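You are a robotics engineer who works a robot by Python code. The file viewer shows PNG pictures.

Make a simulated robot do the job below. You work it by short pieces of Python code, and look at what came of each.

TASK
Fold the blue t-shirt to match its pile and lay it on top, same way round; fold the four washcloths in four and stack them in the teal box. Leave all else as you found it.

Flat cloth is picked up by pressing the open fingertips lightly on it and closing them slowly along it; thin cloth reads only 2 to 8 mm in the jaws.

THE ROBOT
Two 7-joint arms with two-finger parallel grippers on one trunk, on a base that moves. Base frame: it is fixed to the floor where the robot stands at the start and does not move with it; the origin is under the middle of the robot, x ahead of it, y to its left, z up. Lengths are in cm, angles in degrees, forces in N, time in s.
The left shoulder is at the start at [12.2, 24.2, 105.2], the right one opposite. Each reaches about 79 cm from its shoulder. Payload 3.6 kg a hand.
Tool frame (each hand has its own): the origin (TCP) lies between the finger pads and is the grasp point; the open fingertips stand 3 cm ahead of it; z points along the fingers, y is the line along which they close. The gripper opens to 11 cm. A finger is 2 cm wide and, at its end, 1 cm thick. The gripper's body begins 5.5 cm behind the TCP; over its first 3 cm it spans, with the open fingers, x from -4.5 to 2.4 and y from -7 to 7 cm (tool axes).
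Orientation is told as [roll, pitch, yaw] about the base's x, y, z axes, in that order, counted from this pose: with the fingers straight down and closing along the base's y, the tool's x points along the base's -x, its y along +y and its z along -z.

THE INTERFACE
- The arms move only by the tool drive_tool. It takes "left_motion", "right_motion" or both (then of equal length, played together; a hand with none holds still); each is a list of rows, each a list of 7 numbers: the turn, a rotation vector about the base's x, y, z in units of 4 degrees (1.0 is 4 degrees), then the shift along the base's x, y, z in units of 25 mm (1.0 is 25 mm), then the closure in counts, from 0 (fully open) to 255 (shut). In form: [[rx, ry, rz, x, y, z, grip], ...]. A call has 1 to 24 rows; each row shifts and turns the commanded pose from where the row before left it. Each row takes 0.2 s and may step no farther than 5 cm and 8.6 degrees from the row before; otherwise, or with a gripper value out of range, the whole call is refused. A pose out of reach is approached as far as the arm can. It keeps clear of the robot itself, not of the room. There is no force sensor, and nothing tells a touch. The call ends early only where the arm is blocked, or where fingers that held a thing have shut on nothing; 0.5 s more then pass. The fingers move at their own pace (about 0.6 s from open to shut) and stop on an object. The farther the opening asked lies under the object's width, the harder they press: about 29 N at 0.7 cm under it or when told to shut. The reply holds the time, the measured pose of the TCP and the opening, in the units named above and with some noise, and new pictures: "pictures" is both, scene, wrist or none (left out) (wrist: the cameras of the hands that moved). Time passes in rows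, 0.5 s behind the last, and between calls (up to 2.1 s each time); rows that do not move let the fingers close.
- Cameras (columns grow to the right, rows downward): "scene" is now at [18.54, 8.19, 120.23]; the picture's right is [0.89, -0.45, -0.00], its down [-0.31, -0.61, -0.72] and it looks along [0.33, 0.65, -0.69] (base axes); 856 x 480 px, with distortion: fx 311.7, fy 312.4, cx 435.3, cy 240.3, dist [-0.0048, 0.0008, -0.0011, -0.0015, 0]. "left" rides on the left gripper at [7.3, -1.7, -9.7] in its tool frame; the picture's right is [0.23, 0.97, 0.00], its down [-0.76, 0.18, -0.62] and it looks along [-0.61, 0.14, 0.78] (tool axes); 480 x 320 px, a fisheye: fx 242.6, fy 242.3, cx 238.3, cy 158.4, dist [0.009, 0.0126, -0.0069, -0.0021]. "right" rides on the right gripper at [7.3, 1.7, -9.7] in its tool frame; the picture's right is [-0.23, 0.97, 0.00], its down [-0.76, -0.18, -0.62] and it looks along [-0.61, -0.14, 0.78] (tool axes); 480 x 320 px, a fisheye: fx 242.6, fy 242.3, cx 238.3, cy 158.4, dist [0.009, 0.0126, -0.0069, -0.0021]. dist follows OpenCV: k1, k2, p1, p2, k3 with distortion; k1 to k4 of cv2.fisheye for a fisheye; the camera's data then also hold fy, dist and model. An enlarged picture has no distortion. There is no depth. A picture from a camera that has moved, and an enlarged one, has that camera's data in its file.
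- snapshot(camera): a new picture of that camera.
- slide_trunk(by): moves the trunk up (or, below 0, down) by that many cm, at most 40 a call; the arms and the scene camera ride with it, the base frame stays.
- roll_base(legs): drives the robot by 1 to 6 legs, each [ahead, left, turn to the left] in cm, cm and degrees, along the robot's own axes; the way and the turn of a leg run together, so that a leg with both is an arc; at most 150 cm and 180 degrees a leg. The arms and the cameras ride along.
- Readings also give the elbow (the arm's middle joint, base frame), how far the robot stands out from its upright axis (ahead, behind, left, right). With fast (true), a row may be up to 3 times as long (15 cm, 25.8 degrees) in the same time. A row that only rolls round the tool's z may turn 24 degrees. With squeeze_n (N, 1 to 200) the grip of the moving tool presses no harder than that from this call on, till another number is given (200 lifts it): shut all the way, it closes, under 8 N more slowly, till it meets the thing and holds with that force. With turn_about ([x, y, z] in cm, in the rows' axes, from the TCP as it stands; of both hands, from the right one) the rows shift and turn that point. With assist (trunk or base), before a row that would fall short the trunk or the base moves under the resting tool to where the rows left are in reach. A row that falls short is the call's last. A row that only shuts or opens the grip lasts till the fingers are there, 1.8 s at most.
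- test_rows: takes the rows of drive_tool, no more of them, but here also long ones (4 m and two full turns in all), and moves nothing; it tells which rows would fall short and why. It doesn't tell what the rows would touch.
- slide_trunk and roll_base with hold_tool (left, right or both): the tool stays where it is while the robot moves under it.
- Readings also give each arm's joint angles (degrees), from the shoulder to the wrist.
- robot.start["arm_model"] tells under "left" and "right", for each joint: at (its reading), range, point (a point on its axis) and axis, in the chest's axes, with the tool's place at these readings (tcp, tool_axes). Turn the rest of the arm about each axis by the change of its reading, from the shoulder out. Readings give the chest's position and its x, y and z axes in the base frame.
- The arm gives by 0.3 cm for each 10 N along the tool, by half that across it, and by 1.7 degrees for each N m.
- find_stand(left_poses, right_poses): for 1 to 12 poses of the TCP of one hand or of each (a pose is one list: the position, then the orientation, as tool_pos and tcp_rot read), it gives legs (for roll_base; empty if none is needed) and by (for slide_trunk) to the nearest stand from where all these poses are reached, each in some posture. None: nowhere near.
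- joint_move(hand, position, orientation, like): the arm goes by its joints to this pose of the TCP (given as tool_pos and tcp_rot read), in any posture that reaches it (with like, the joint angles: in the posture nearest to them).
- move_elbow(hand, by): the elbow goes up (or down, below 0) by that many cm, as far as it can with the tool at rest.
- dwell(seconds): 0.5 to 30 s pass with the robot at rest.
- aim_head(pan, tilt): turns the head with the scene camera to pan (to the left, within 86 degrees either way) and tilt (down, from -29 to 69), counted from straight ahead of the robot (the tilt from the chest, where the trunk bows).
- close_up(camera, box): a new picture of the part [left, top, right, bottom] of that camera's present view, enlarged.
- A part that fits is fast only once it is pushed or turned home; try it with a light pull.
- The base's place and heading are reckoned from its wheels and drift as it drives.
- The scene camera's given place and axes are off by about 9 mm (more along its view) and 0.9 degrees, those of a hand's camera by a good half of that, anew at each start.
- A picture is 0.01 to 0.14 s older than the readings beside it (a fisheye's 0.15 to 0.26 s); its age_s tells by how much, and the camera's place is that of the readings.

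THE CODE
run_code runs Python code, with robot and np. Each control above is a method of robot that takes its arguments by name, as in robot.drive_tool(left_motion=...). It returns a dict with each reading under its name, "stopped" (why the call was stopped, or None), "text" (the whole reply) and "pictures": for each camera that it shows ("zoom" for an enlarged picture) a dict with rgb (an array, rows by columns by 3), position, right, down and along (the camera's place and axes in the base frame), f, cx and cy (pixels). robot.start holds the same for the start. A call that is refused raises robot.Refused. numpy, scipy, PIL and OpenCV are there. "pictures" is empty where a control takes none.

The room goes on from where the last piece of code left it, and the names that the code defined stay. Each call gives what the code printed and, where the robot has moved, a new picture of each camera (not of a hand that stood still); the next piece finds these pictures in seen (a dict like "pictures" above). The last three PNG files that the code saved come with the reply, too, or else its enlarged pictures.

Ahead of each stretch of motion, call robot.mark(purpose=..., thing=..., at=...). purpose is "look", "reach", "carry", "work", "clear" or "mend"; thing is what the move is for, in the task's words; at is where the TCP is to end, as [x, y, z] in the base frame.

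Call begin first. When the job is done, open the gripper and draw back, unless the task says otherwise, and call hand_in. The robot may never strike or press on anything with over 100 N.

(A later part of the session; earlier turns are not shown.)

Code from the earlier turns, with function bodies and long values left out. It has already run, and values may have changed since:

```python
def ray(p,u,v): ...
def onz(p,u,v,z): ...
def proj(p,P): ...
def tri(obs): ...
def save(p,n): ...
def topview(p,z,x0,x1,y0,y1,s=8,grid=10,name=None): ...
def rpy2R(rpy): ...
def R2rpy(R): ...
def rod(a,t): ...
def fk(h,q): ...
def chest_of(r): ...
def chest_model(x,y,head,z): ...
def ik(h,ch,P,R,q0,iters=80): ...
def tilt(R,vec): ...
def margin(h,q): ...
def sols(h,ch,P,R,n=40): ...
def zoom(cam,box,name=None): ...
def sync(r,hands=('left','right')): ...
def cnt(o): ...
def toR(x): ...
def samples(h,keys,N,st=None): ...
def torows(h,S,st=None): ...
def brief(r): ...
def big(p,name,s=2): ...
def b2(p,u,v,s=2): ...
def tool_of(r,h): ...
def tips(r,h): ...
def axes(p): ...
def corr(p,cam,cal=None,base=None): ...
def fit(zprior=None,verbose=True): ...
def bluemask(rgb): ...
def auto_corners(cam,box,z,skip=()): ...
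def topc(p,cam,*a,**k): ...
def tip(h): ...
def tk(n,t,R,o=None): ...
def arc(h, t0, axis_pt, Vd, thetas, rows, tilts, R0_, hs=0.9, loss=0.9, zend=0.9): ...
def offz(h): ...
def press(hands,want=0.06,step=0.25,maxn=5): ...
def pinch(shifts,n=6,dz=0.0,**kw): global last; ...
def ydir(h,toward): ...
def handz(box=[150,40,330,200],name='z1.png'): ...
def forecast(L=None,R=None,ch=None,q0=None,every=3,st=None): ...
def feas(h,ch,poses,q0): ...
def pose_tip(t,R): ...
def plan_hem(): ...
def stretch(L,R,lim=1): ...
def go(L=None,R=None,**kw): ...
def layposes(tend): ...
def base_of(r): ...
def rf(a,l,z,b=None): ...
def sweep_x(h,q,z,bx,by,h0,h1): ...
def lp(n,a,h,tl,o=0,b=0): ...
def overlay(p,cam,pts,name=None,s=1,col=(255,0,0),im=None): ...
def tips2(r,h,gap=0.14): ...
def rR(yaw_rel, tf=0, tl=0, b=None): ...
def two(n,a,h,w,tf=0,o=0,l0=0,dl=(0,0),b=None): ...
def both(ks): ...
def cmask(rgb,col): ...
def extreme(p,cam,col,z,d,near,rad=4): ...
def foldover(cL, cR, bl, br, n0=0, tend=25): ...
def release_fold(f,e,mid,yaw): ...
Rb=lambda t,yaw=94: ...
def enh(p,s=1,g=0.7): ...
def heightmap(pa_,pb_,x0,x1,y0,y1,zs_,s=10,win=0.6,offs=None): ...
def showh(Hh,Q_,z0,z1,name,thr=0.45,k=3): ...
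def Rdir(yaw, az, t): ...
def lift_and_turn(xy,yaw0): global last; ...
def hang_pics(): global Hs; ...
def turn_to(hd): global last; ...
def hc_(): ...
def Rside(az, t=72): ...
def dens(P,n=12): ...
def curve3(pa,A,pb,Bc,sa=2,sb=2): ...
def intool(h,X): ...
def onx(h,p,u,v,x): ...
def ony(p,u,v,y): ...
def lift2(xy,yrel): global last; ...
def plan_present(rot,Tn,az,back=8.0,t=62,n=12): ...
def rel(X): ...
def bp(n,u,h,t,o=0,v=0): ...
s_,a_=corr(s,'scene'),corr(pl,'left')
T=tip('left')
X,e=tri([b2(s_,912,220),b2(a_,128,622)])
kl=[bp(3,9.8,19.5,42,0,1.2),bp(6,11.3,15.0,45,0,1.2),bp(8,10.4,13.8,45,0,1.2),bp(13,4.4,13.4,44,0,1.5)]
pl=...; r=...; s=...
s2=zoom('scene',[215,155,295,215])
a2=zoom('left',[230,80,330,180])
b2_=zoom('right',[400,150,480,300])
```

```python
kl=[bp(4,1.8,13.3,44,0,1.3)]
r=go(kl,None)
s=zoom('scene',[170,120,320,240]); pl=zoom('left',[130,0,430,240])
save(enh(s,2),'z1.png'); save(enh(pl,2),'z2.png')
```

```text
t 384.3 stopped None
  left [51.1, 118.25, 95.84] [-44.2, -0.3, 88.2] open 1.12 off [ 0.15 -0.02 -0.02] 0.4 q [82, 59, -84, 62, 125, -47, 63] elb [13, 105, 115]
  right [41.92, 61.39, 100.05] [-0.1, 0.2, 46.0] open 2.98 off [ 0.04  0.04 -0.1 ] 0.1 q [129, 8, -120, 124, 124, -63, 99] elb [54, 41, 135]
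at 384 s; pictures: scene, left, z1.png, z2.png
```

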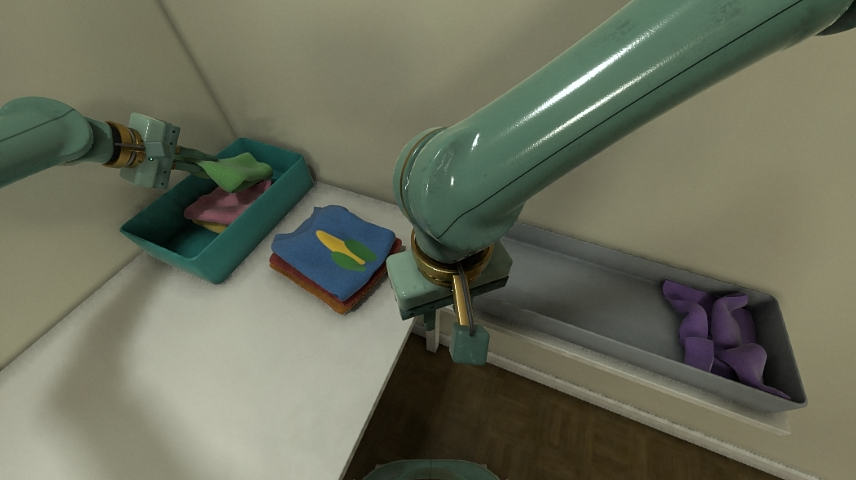

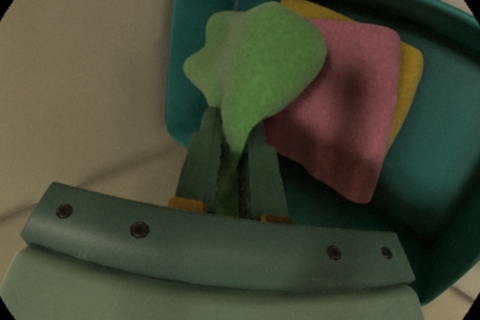

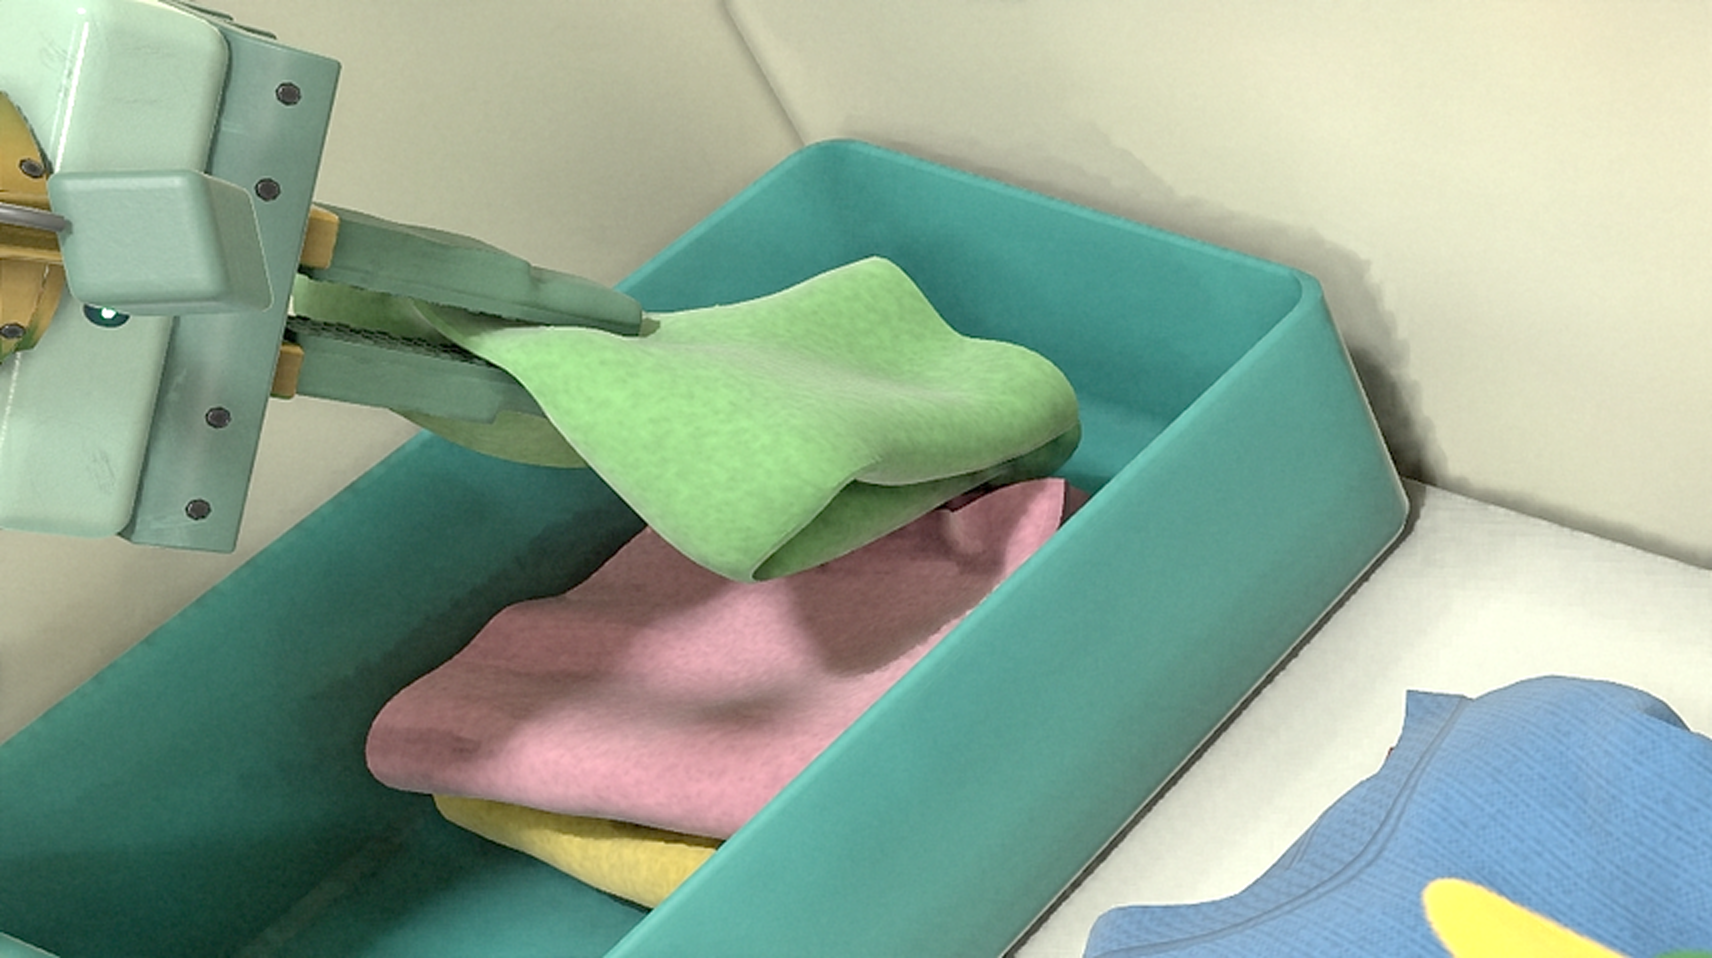

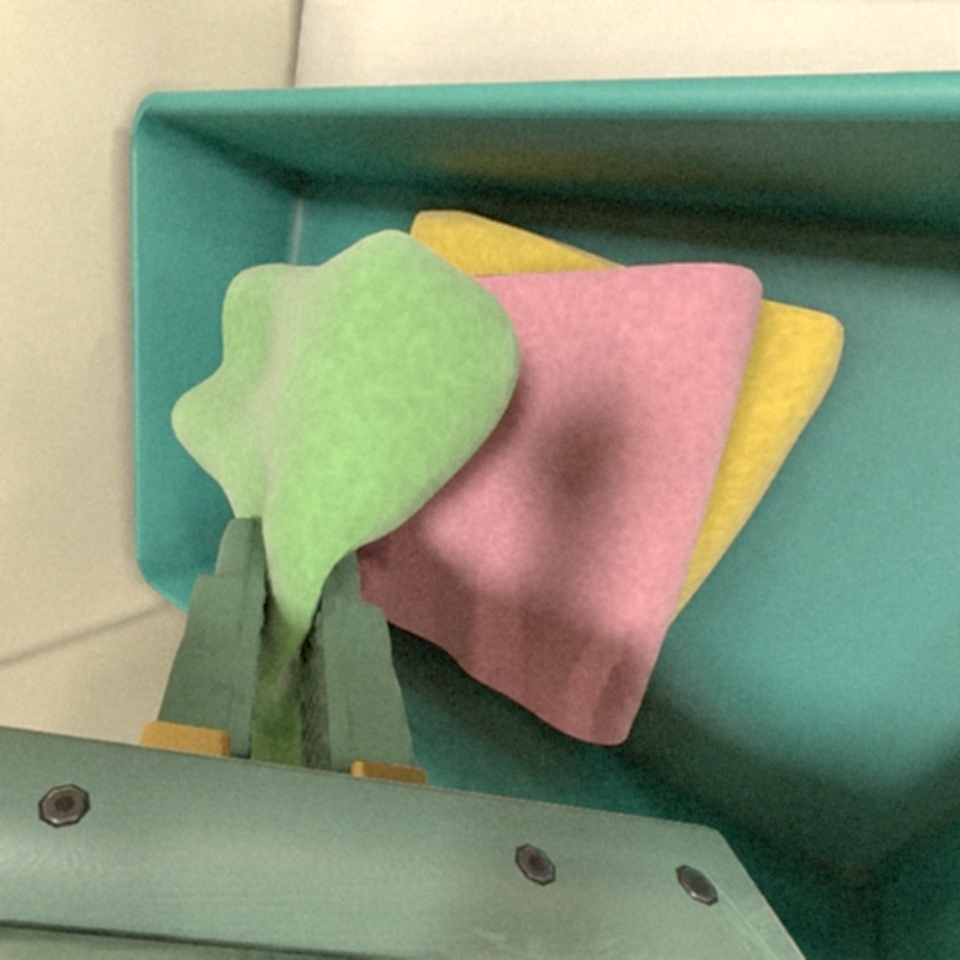

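```python
s_,a_=corr(s,'scene'),corr(pl,'left'); T=tip('left'); print('tip',T)
for nm,o in (('pleat',[b2(s_,878,258),b2(a_,172,418)]),('valley',[b2(s_,955,337),b2(a_,222,365)]),('near upper corner',[b2(s_,1077,405),b2(a_,238,272)]),('nose',[b2(s_,800,520),b2(a_,392,231)]),('nose notch',[b2(s_,860,480),b2(a_,320,266)])):
    X,e=tri(o); print(nm,X,e,X-T)
print('pink near corner', onz(*b2(s_,1063,480),85.5))
```

```text
tip [ 53.03 118.19  93.7 ]
pleat [ 60.36 116.8   92.03] [0.34, 0.34] [ 7.33 -1.39 -1.67]
valley [ 60.34 115.16  90.03] [0.4, 0.4] [ 7.31 -3.03 -3.67]
near upper corner [ 61.22 112.43  88.48] [0.8, 0.8] [ 8.19 -5.76 -5.22]
nose [ 52.36 110.77  92.2 ] [0.83, 0.83] [-0.67 -7.42 -1.5 ]
nose notch [ 54.55 111.58  91.57] [0.92, 0.92] [ 1.52 -6.61 -2.13]
pink near corner [ 59.81 113.19  85.5 ]
at 384 s; pictures: none, as the robot has not moved
```

```python
kl=[bp(3,0.0,11.2,42,0,1.3),bp(6,-1.3,8.9,39,0,1.3),bp(9,-1.9,7.2,36,0,1.3)]
r=go(kl,None,test=True)
if 'every row is in reach' in r['text']:
    r=go(kl,None)
    s=zoom('scene',[170,120,320,240]); pl=zoom('left',[100,0,400,240])
    save(enh(s,2),'z1.png'); save(enh(pl,2),'z2.png')
```

```text
left max step 1.1 max turn 1.1
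every row is in reach
t 386.6 stopped None
  left [47.8, 117.97, 89.96] [-36.2, -0.1, 88.5] open 1.12 off [ 0.23 -0.09 -0.07] 0.5 q [78, 59, -87, 62, 122, -48, 66] elb [12, 105, 114]
  right [41.92, 61.39, 100.06] [-0.1, 0.2, 46.0] open 2.98 off [ 0.04  0.04 -0.09] 0.1 q [129, 8, -120, 124, 124, -63, 99] elb [54, 41, 135]
at 387 s; pictures: scene, left, z1.png, z2.png
```

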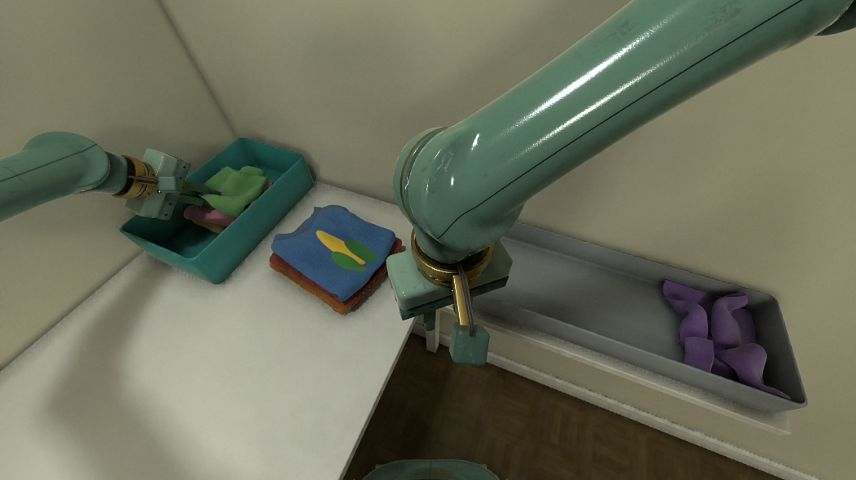

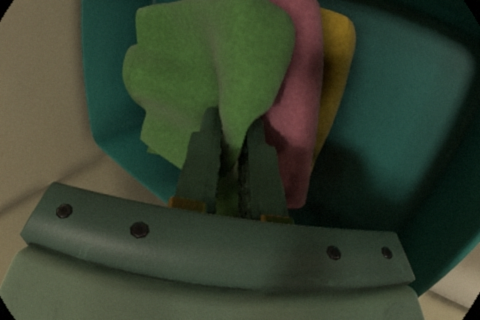

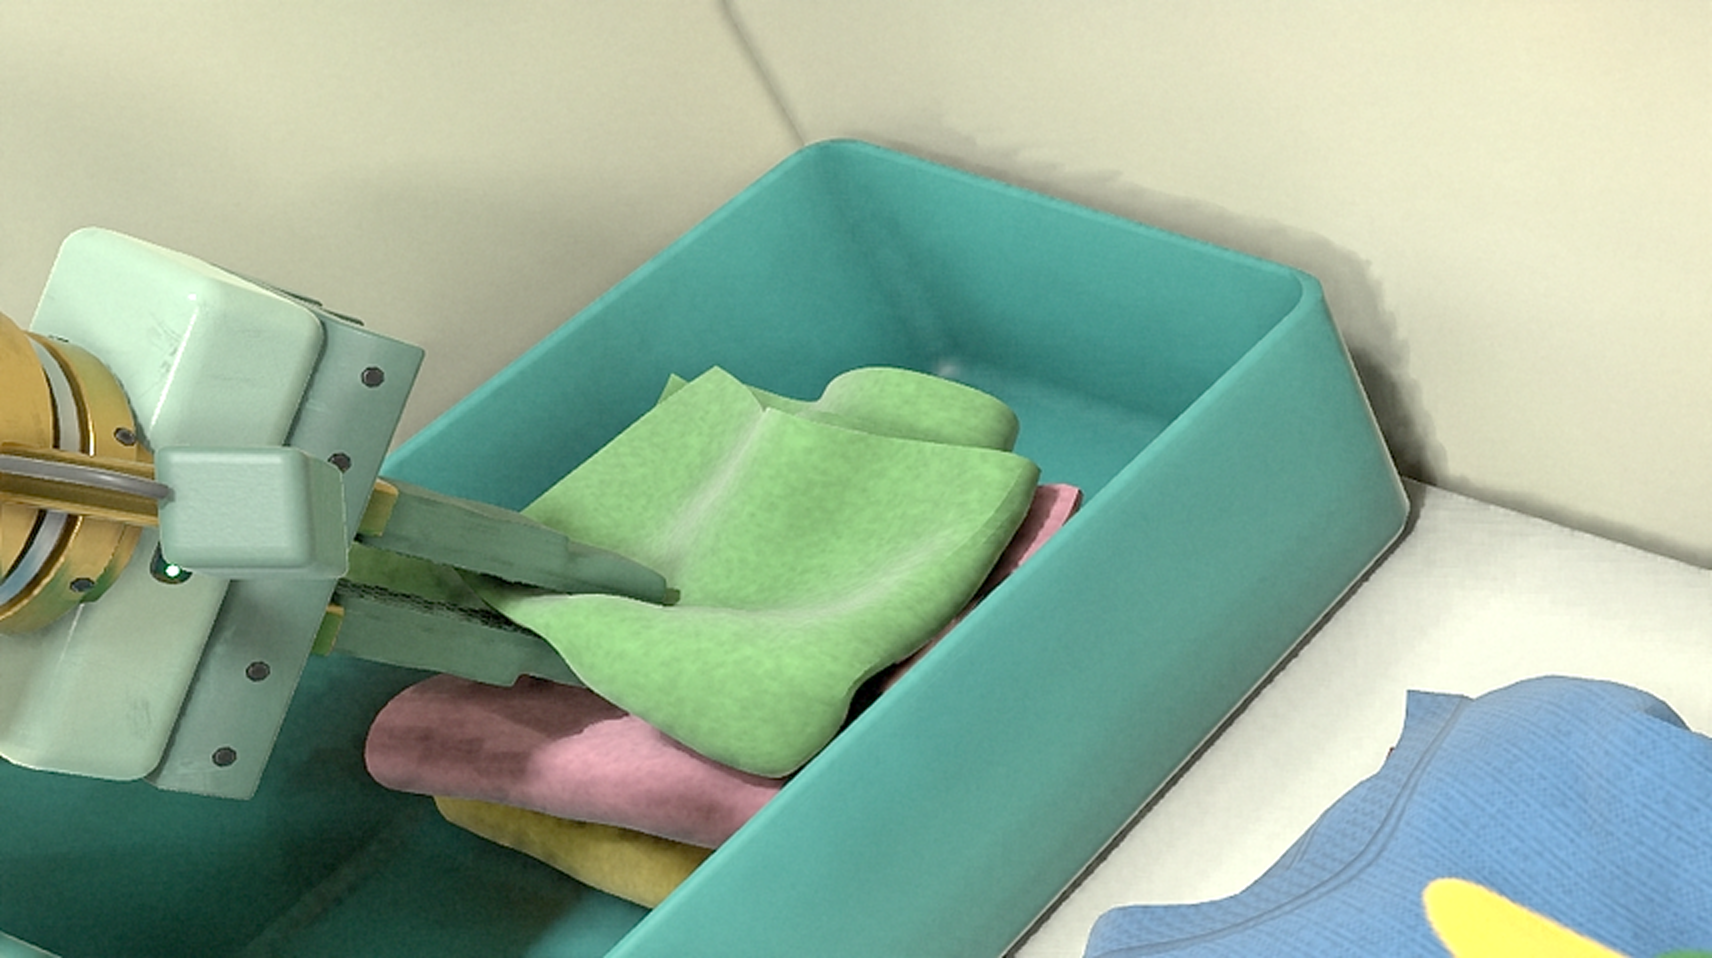

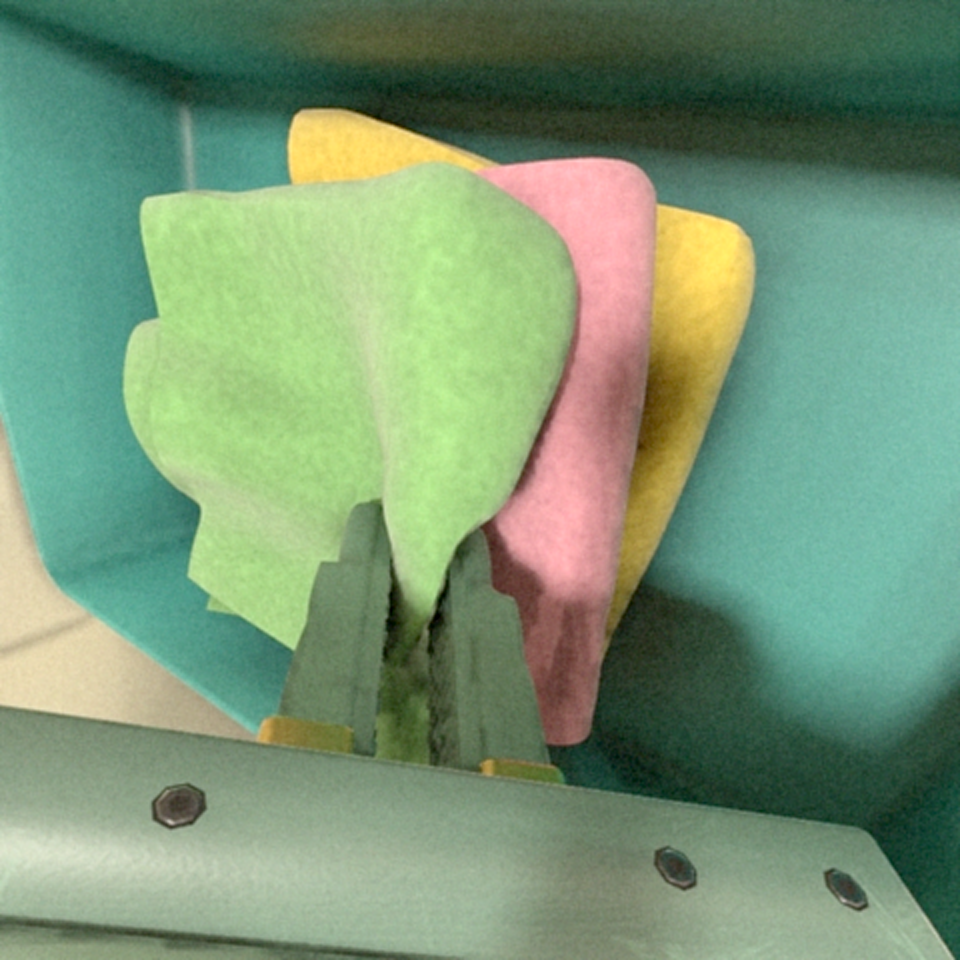

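```python
s_,a_=corr(s,'scene'),corr(pl,'left'); T=tip('left'); print('tip',T)
for nm,o in (('bulge near',[b2(s_,1016,418),b2(a_,135,325)]),('bulge top',[b2(s_,900,368),b2(a_,124,395)]),('bulge far',[b2(s_,822,400),b2(a_,168,476)]),('upper near corner',[b2(s_,1040,468),b2(a_,143,200)]),('upper far corner',[b2(s_,716,367),b2(a_,189,577)]),('crease',[b2(s_,765,408),b2(a_,202,508)]),('2nd far corner',[b2(s_,670,374),b2(a_,208,610)]),('nose',[b2(s_,840,730),b2(a_,440,163)])):
    X,e=tri(o); print(nm,X,e,X-T)
s2=zoom('scene',[205,155,285,215]); a2=zoom('left',[110,0,230,170]); save(enh(s2,2),'z1.png'); save(enh(a2,2,1.0),'z2.png')
```

```text
tip [ 49.33 118.    87.6 ]
bulge near [ 60.78 115.38  87.07] [0.66, 0.66] [11.44 -2.62 -0.53]
bulge top [ 59.3  116.98  88.9 ] [0.27, 0.27] [ 9.97 -1.02  1.3 ]
bulge far [ 57.84 118.88  88.44] [0.48, 0.48] [8.51 0.88 0.84]
upper near corner [ 58.87 112.11  87.78] [0.51, 0.51] [ 9.53 -5.88  0.18]
upper far corner [ 57.46 122.47  88.4 ] [0.33, 0.33] [8.13 4.47 0.8 ]
crease [ 56.72 119.66  88.38] [0.2, 0.2] [7.39 1.66 0.78]
2nd far corner [ 56.74 123.55  88.26] [0.29, 0.29] [7.41 5.55 0.66]
nose [ 49.92 110.25  87.22] [0.81, 0.81] [ 0.58 -7.75 -0.38]
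at 387 s; pictures: z1.png, z2.png
```

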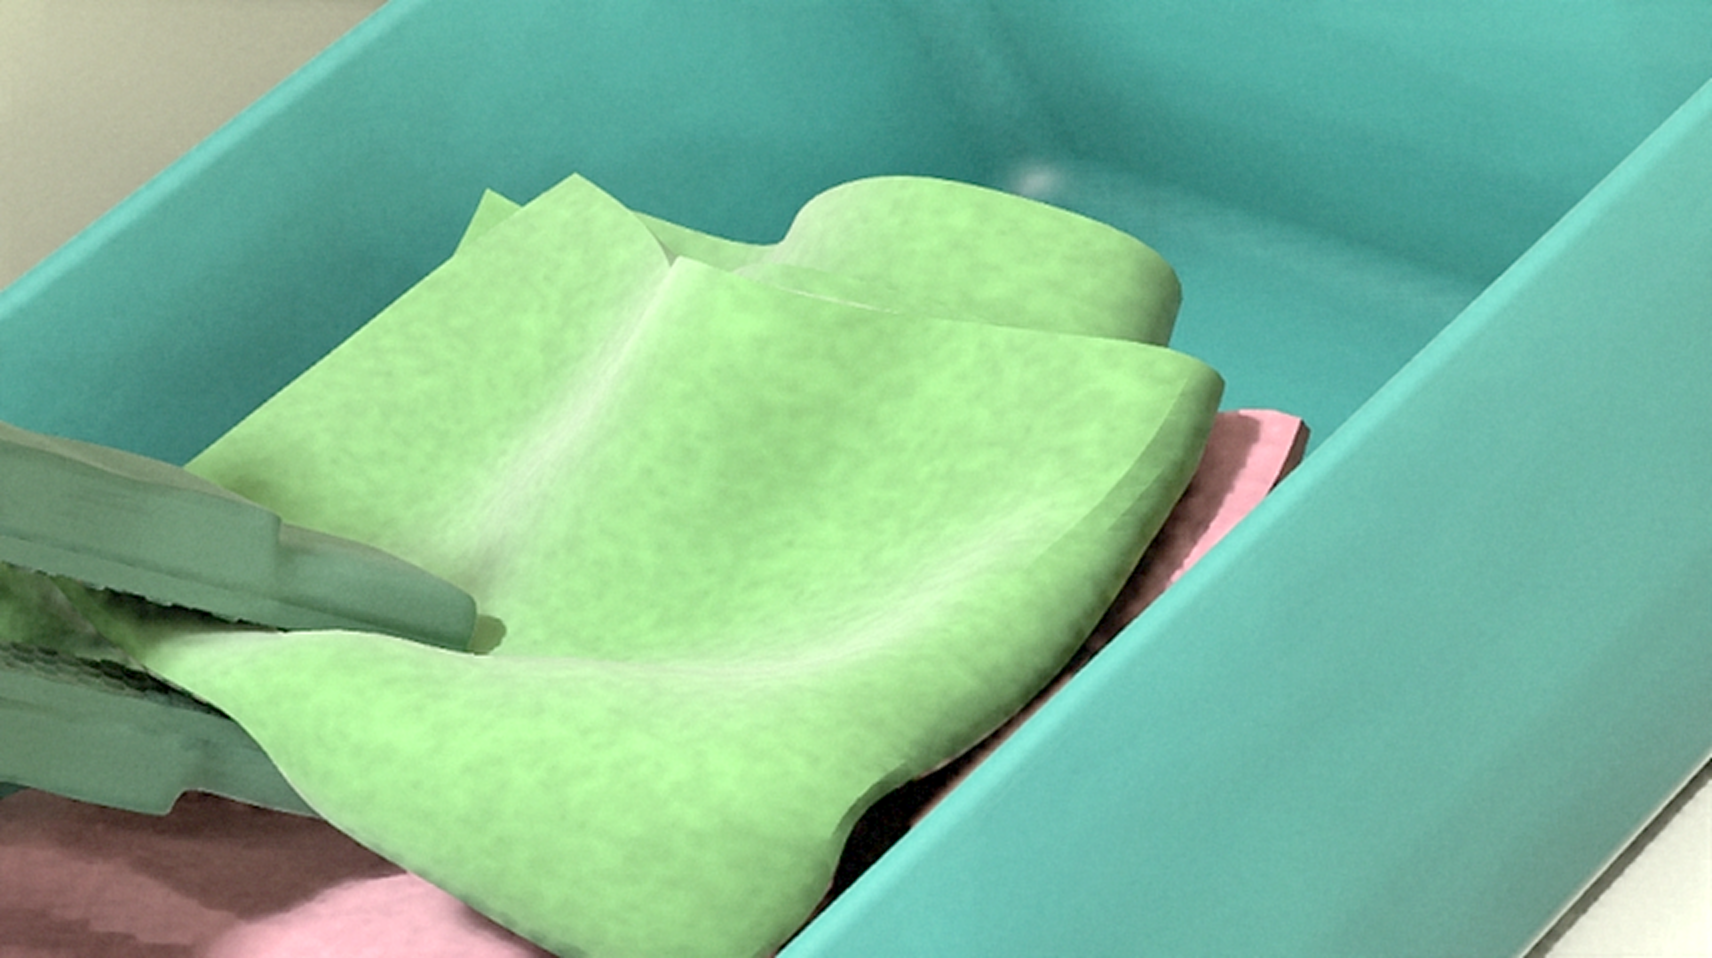

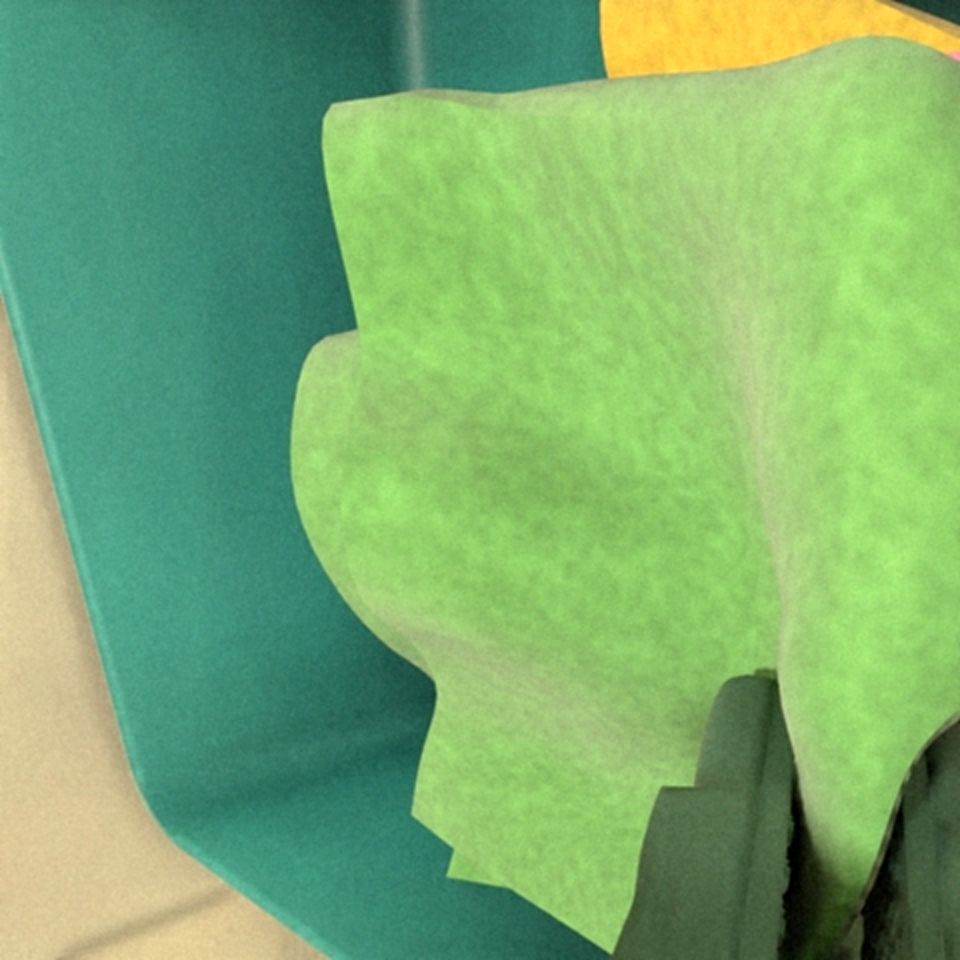

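```python
kl=[bp(4,0.8,12.8,41,0,1.2),bp(8,6.0,17.3,45,0,0.2),bp(11,10.3,17.0,47,0,-0.9)]
q=forecast(kl,None,every=4); r=go(kl,None,test=True)
if 'every row is in reach' in r['text']:
    robot.mark(purpose='mend',thing='green washcloth (lift it off the stack to lay it flat)',at=[float(v) for v in kl[-1][1]])
    r=go(kl,None)
    s=zoom('scene',[170,100,320,240]); pl=zoom('left',[160,0,440,240])
    save(enh(s,2),'z1.png'); save(enh(pl,2),'z2.png')
```

```text
left 4 [ 82  59 -85  63 123 -50  67] err 0.0 elbow [ 13. 105. 115.]
left 8 [ 86  53 -83  57 124 -52  68] err 0.0 elbow [ 16. 104. 116.]
left 11 [ 86  44 -82  46 125 -51  64] err 0.0 elbow [ 21. 103. 116.]
left elbow max x 20.6 min z 114.1
left max step 1.97 max turn 1.4
every row is in reach
t 389.2 stopped None
  left [59.69, 116.44, 99.32] [-47.1, -0.2, 88.2] open 1.1 off [ 0.25 -0.08 -0.13] 0.3 q [86, 44, -82, 46, 124, -50, 64] elb [21, 103, 116]
  right [41.93, 61.4, 100.05] [-0.1, 0.2, 46.0] open 2.98 off [ 0.05  0.05 -0.1 ] 0.1 q [129, 8, -120, 124, 124, -63, 99] elb [54, 41, 135]
at 389 s; pictures: scene, left, z1.png, z2.png
```

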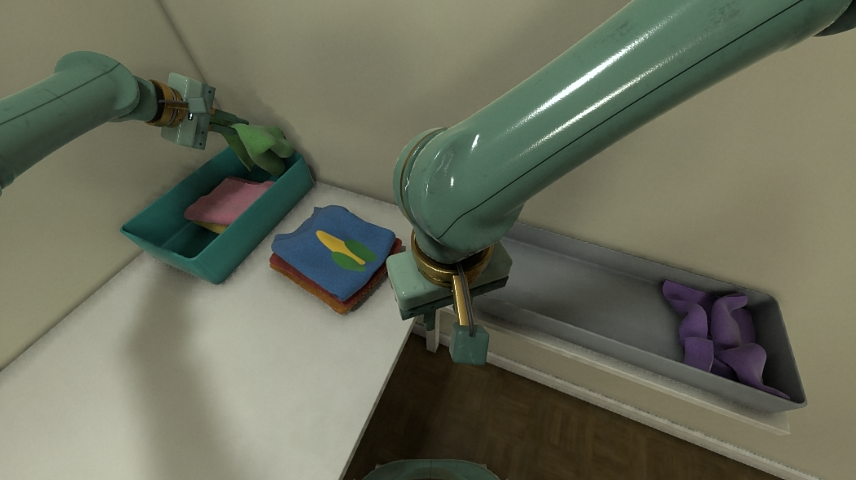

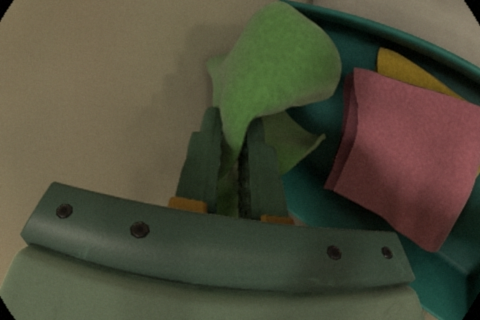

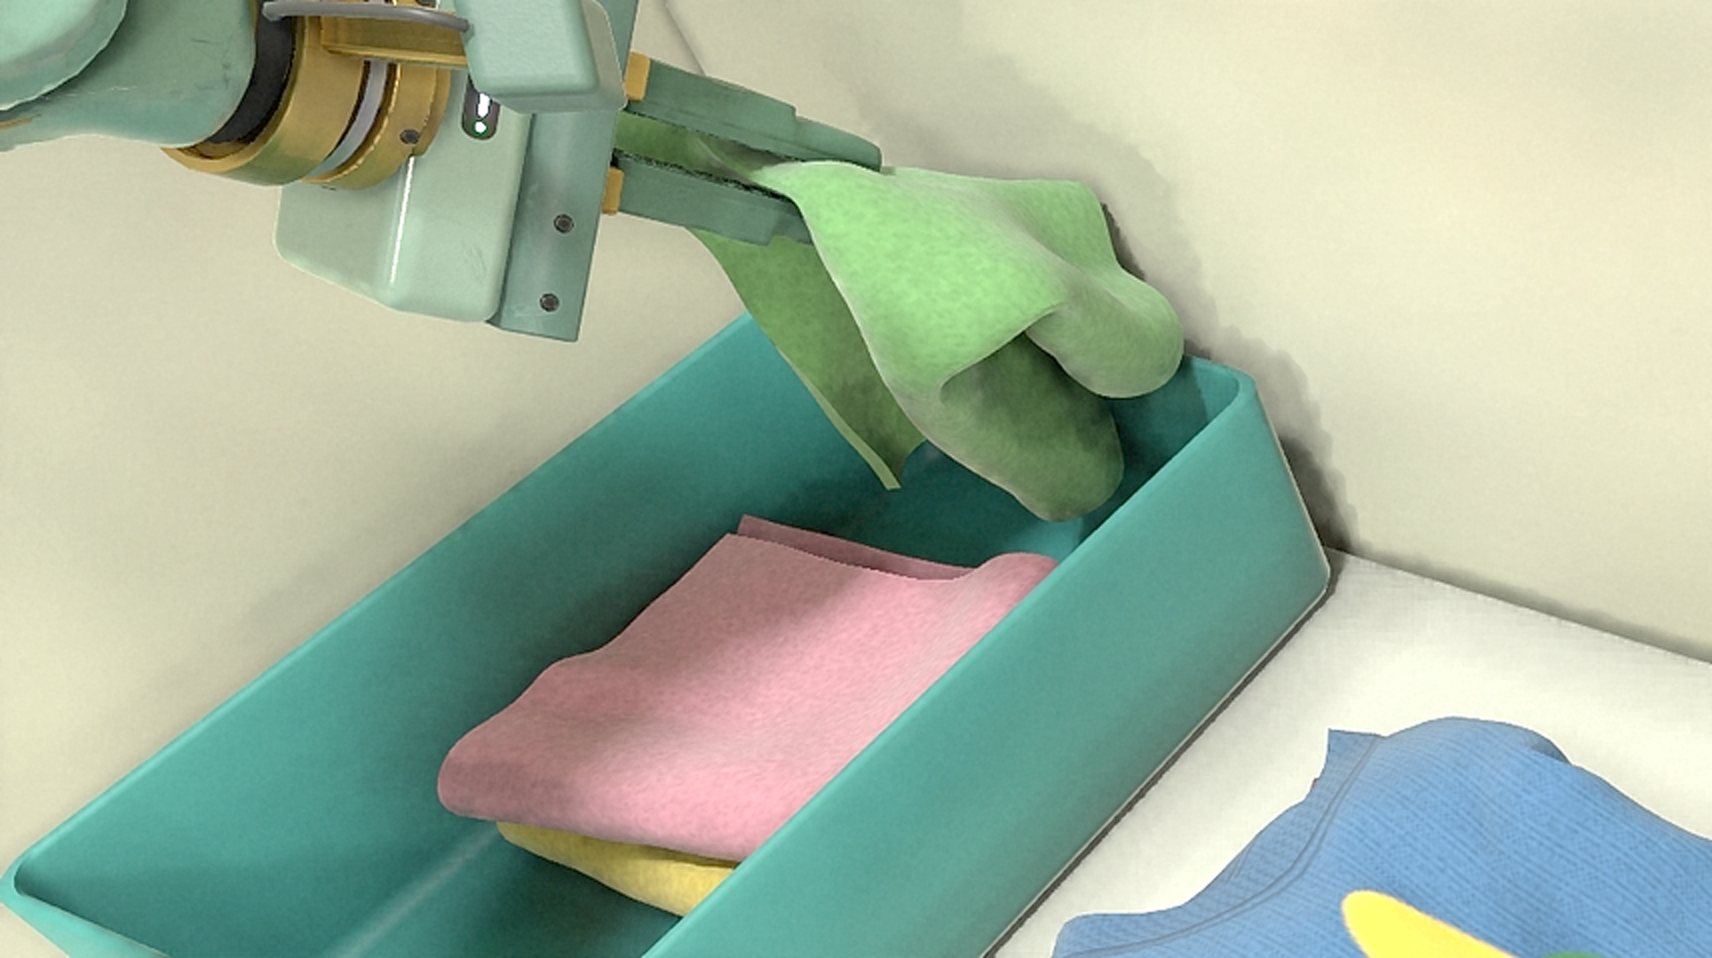

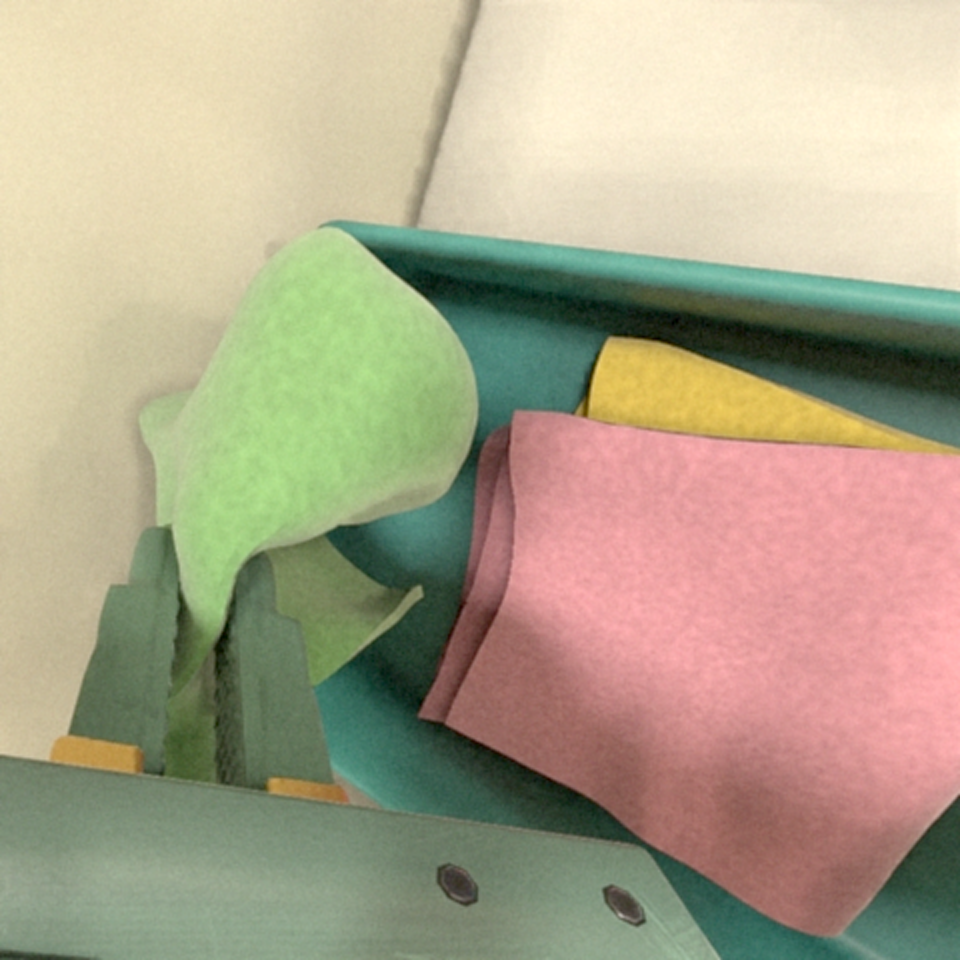

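```python
s_,a_=corr(s,'scene'),corr(pl,'left'); T=tip('left'); print('tip',T)
X,e=tri([b2(s_,892,488),b2(a_,420,592)]); print('far lower corner',X,e,X-T)
X,e=tri([b2(s_,1085,183),b2(a_,142,412)]); print('pleat',X,e,X-T)
for u,v in [(440,497),(400,512),(345,525)]:
    X,e=tri([b2(s_,1060,519),b2(a_,u,v)]); print('near lower?',X,e,X-T)
for y in (110,111.5,113): print('near lower',y,ony(*b2(s_,1060,519),y)-T,'near upper',ony(*b2(s_,1140,395),y)-T)
print('pink near corner',tri([b2(s_,1056,562),b2(a_,514,411)]),'far',tri([b2(s_,745,516),b2(a_,420,716)]))
topc(pl,'left',84.5,40,70,102,130,s=30,grid=2,name='z1.png')
```

```text
tip [ 61.63 116.44  97.4 ]
far lower corner [ 60.11 119.3   85.87] [0.27, 0.27] [ -1.53   2.85 -11.53]
pleat [ 68.55 114.55  94.11] [0.3, 0.3] [ 6.91 -1.9  -3.29]
near lower? [ 62.6  116.2   83.23] [0.32, 0.32] [  0.97  -0.24 -14.17]
near lower? [ 64.31 118.2   81.53] [0.13, 0.13] [  2.68   1.76 -15.87]
near lower? [ 66.92 120.94  79.49] [1.11, 1.11] [  5.29   4.5  -17.91]
near lower 110 [-2.39 -6.44 -8.93] near upper [ 2.18 -6.44 -7.31]
near lower 111.5 [ -1.49  -4.94 -10.2 ] near upper [ 3.21 -4.94 -8.53]
near lower 113 [ -0.59  -3.44 -11.47] near upper [ 4.24 -3.44 -9.76]
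pink near corner (array([ 60.02, 112.2 ,  85.42]), [0.29, 0.29]) far (array([ 58.42, 126.22,  83.23]), [0.2, 0.2])
at 389 s; pictures: z1.png
```

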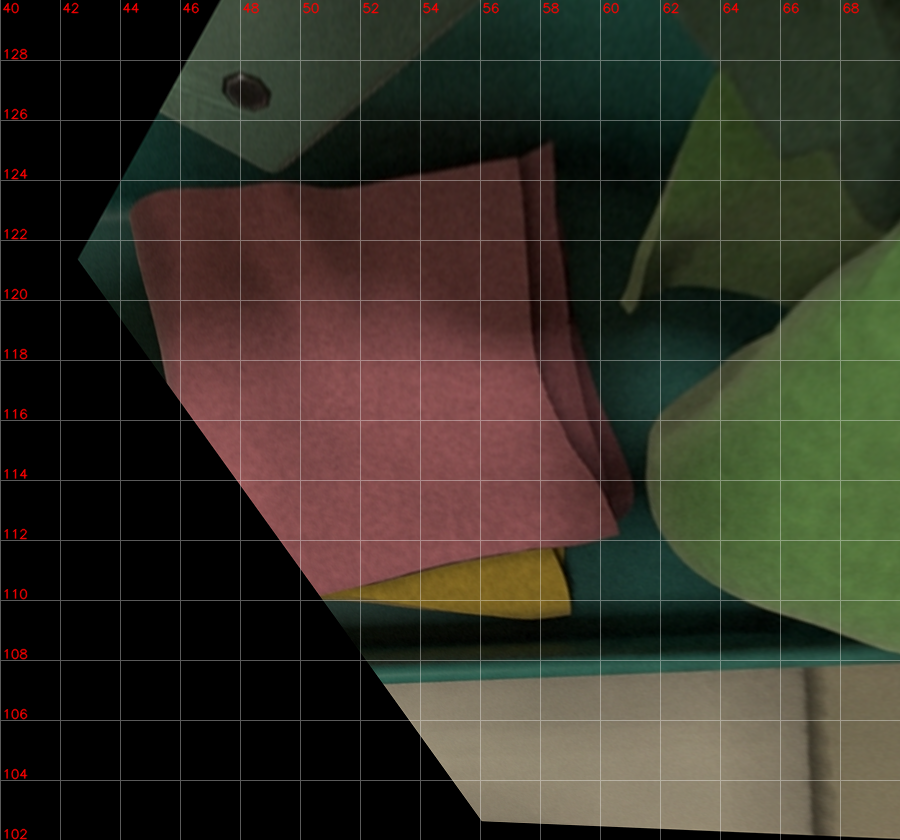

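```python
def bq(n,x,y,z,t,o=0,yw=88.3): return tk(n,[x,y,z],Rb(t,yw),o)
kl=[bq(3,60.3,113.9,97.0,43),bq(5,59.9,113.9,95.6,42),bq(10,59.6,118.6,95.6,42)]
q=forecast(kl,None,every=5); r=go(kl,None,test=True)
if 'every row is in reach' in r['text']:
    robot.mark(purpose='mend',thing='green washcloth (lay it flat on the stack)',at=[47.6,118.1,90.0])
    r=go(kl,None)
    s=zoom('scene',[190,110,320,220]); pl=zoom('left',[160,0,440,240])
    save(enh(s,2),'z1.png'); save(enh(pl,2),'z2.png')
```

```text
left 5 [ 87  48 -88  58 118 -50  76] err 0.0 elbow [ 19. 104. 116.]
left 10 [ 86  42 -82  38 128 -58  62] err 0.0 elbow [ 22. 102. 116.]
left elbow max x 21.7 min z 115.5
left max step 1.39 max turn 1.6
every row is in reach
t 392.4 stopped None
  left [57.82, 118.6, 97.68] [-42.2, -0.2, 88.7] open 1.12 off [ 0.23 -0.06 -0.15] 0.5 q [86, 42, -84, 39, 128, -56, 62] elb [22, 102, 116]
  right [41.92, 61.4, 100.05] [-0.1, 0.2, 46.0] open 2.98 off [ 0.04  0.05 -0.1 ] 0.1 q [130, 8, -120, 124, 124, -63, 99] elb [54, 41, 135]
at 392 s; pictures: scene, left, z1.png, z2.png
```

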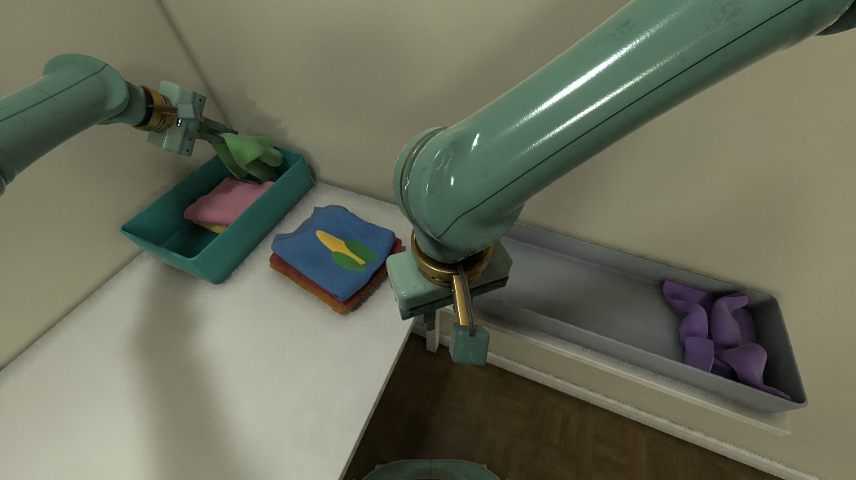

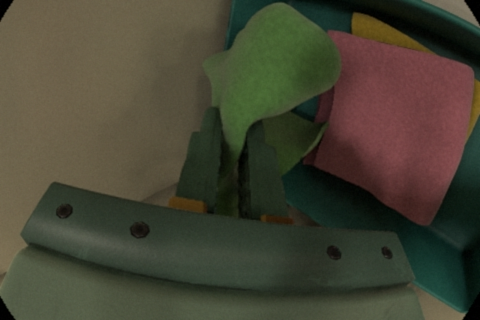

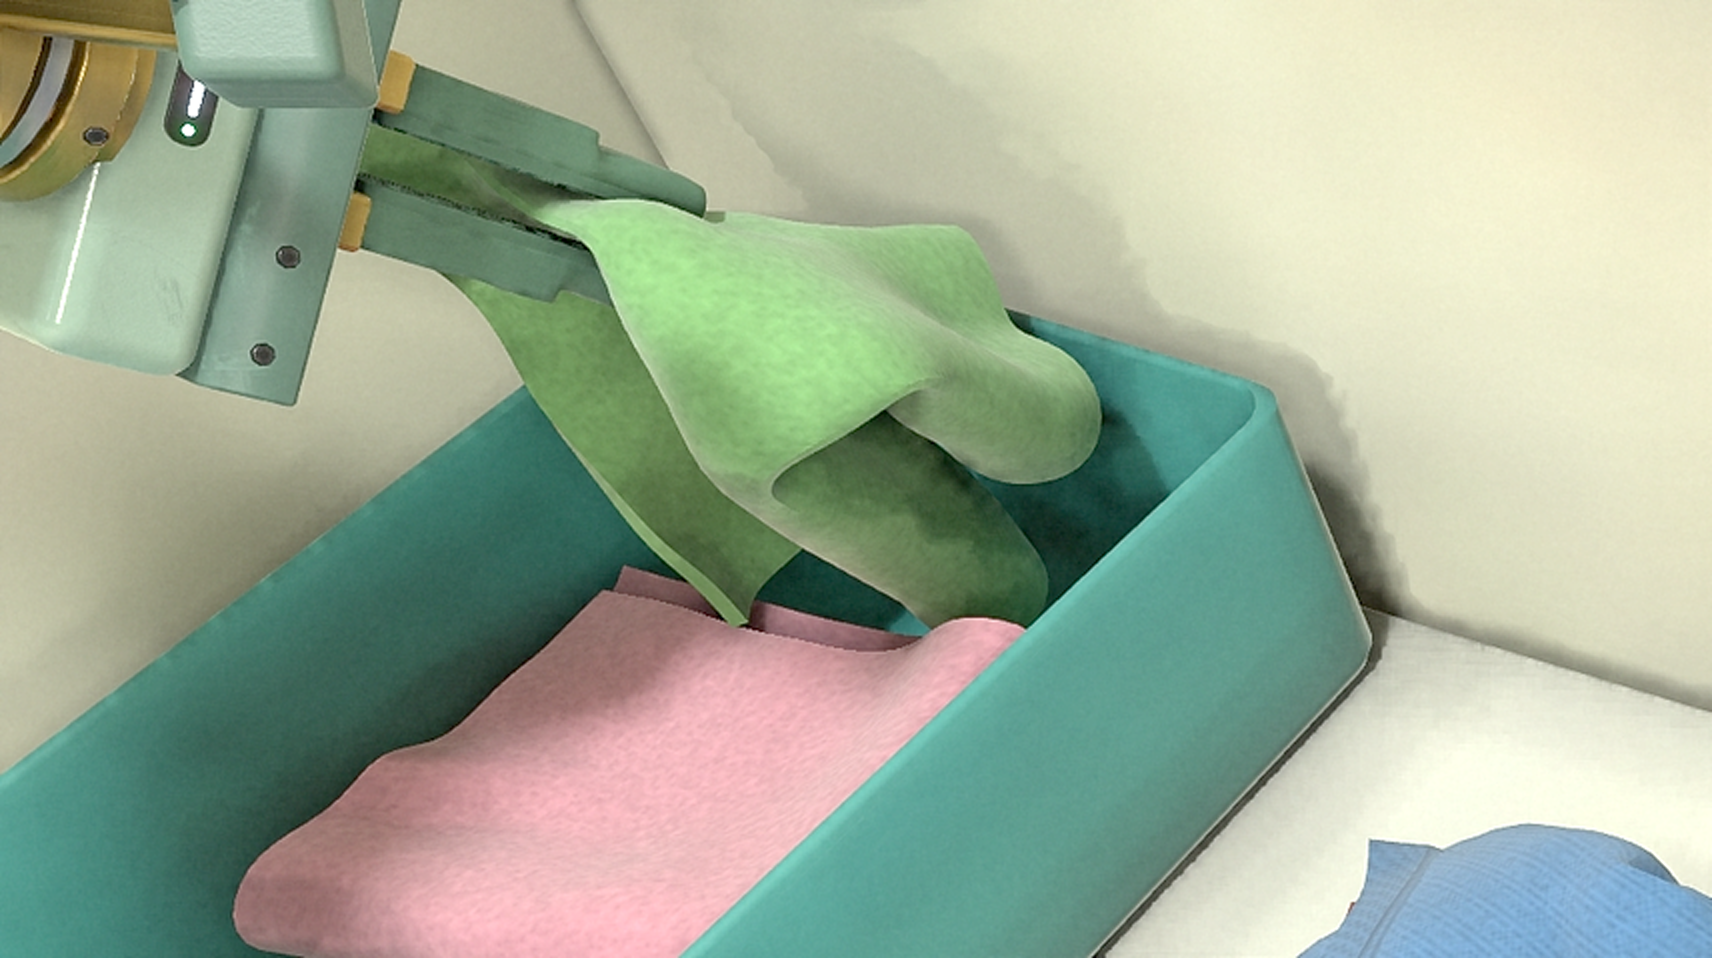

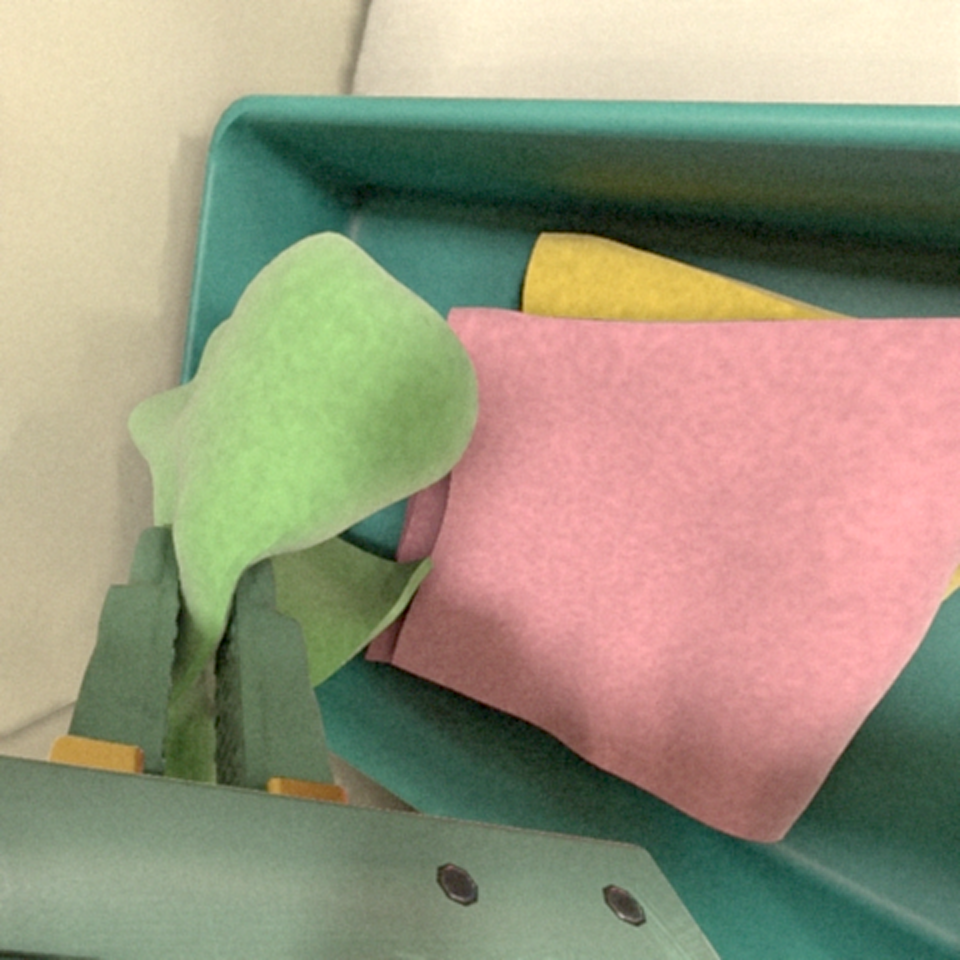

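```python
Y0=97
kl=[bq(3,58.5,118,101.5,38),bq(7,48,108,103,32),bq(11,37.5,Y0,97,30),bq(13,36.3,Y0,91.6,30),bq(15,34,Y0,90.6,32),bq(18,28.5,Y0,89.8,35),bq(21,24,Y0,86.3,37),bq(24,20.5,Y0,83.3,36),bq(28,15.5,Y0,82.8,35)]
q=forecast(kl,None,every=3); r=go(kl,None,test=True)
topc(zoom('scene',[0,150,430,480]),'scene',80.0,-10,60,66,128,s=14,grid=5,name='z1.png')
```

```text
left 3 [ 95  46 -87  45 126 -66  74] err 0.0 elbow [ 20. 103. 119.]
left 6 [103  64 -95  85 115 -67 100] err 0.0 elbow [ 11. 106. 121.]
left 9 [105  80 -99 119 102 -68 122] err 0.0 elbow [  2. 105. 121.]
left 12 [  98   86 -106  132   83  -59  130] err 0.0 elbow [ -1. 104. 119.]
left 15 [  93   91 -110  133   72  -49  128] err 0.0 elbow [ -4. 103. 119.]
left 18 [  89  104 -113  138   67  -39  117] err 0.0 elbow [-10. 100. 120.]
left 21 [  87  110 -123  135   57  -25  109] err 0.0 elbow [-13.  98. 120.]
left 24 [  86  112 -129  132   51  -18  105] err 0.0 elbow [-14.  97. 120.]
left 27 [  75  116 -125  131   52   -9   96] err 0.0 elbow [-15.  96. 123.]
left 28 [  73  116 -125  131   52   -8   95] err 0.0 elbow [-15.  96. 123.]
left elbow max x 21.4 min z 116.5
left max step 4.76 max turn 1.6
every row is in reach
at 393 s; pictures: scene, z1.png
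```

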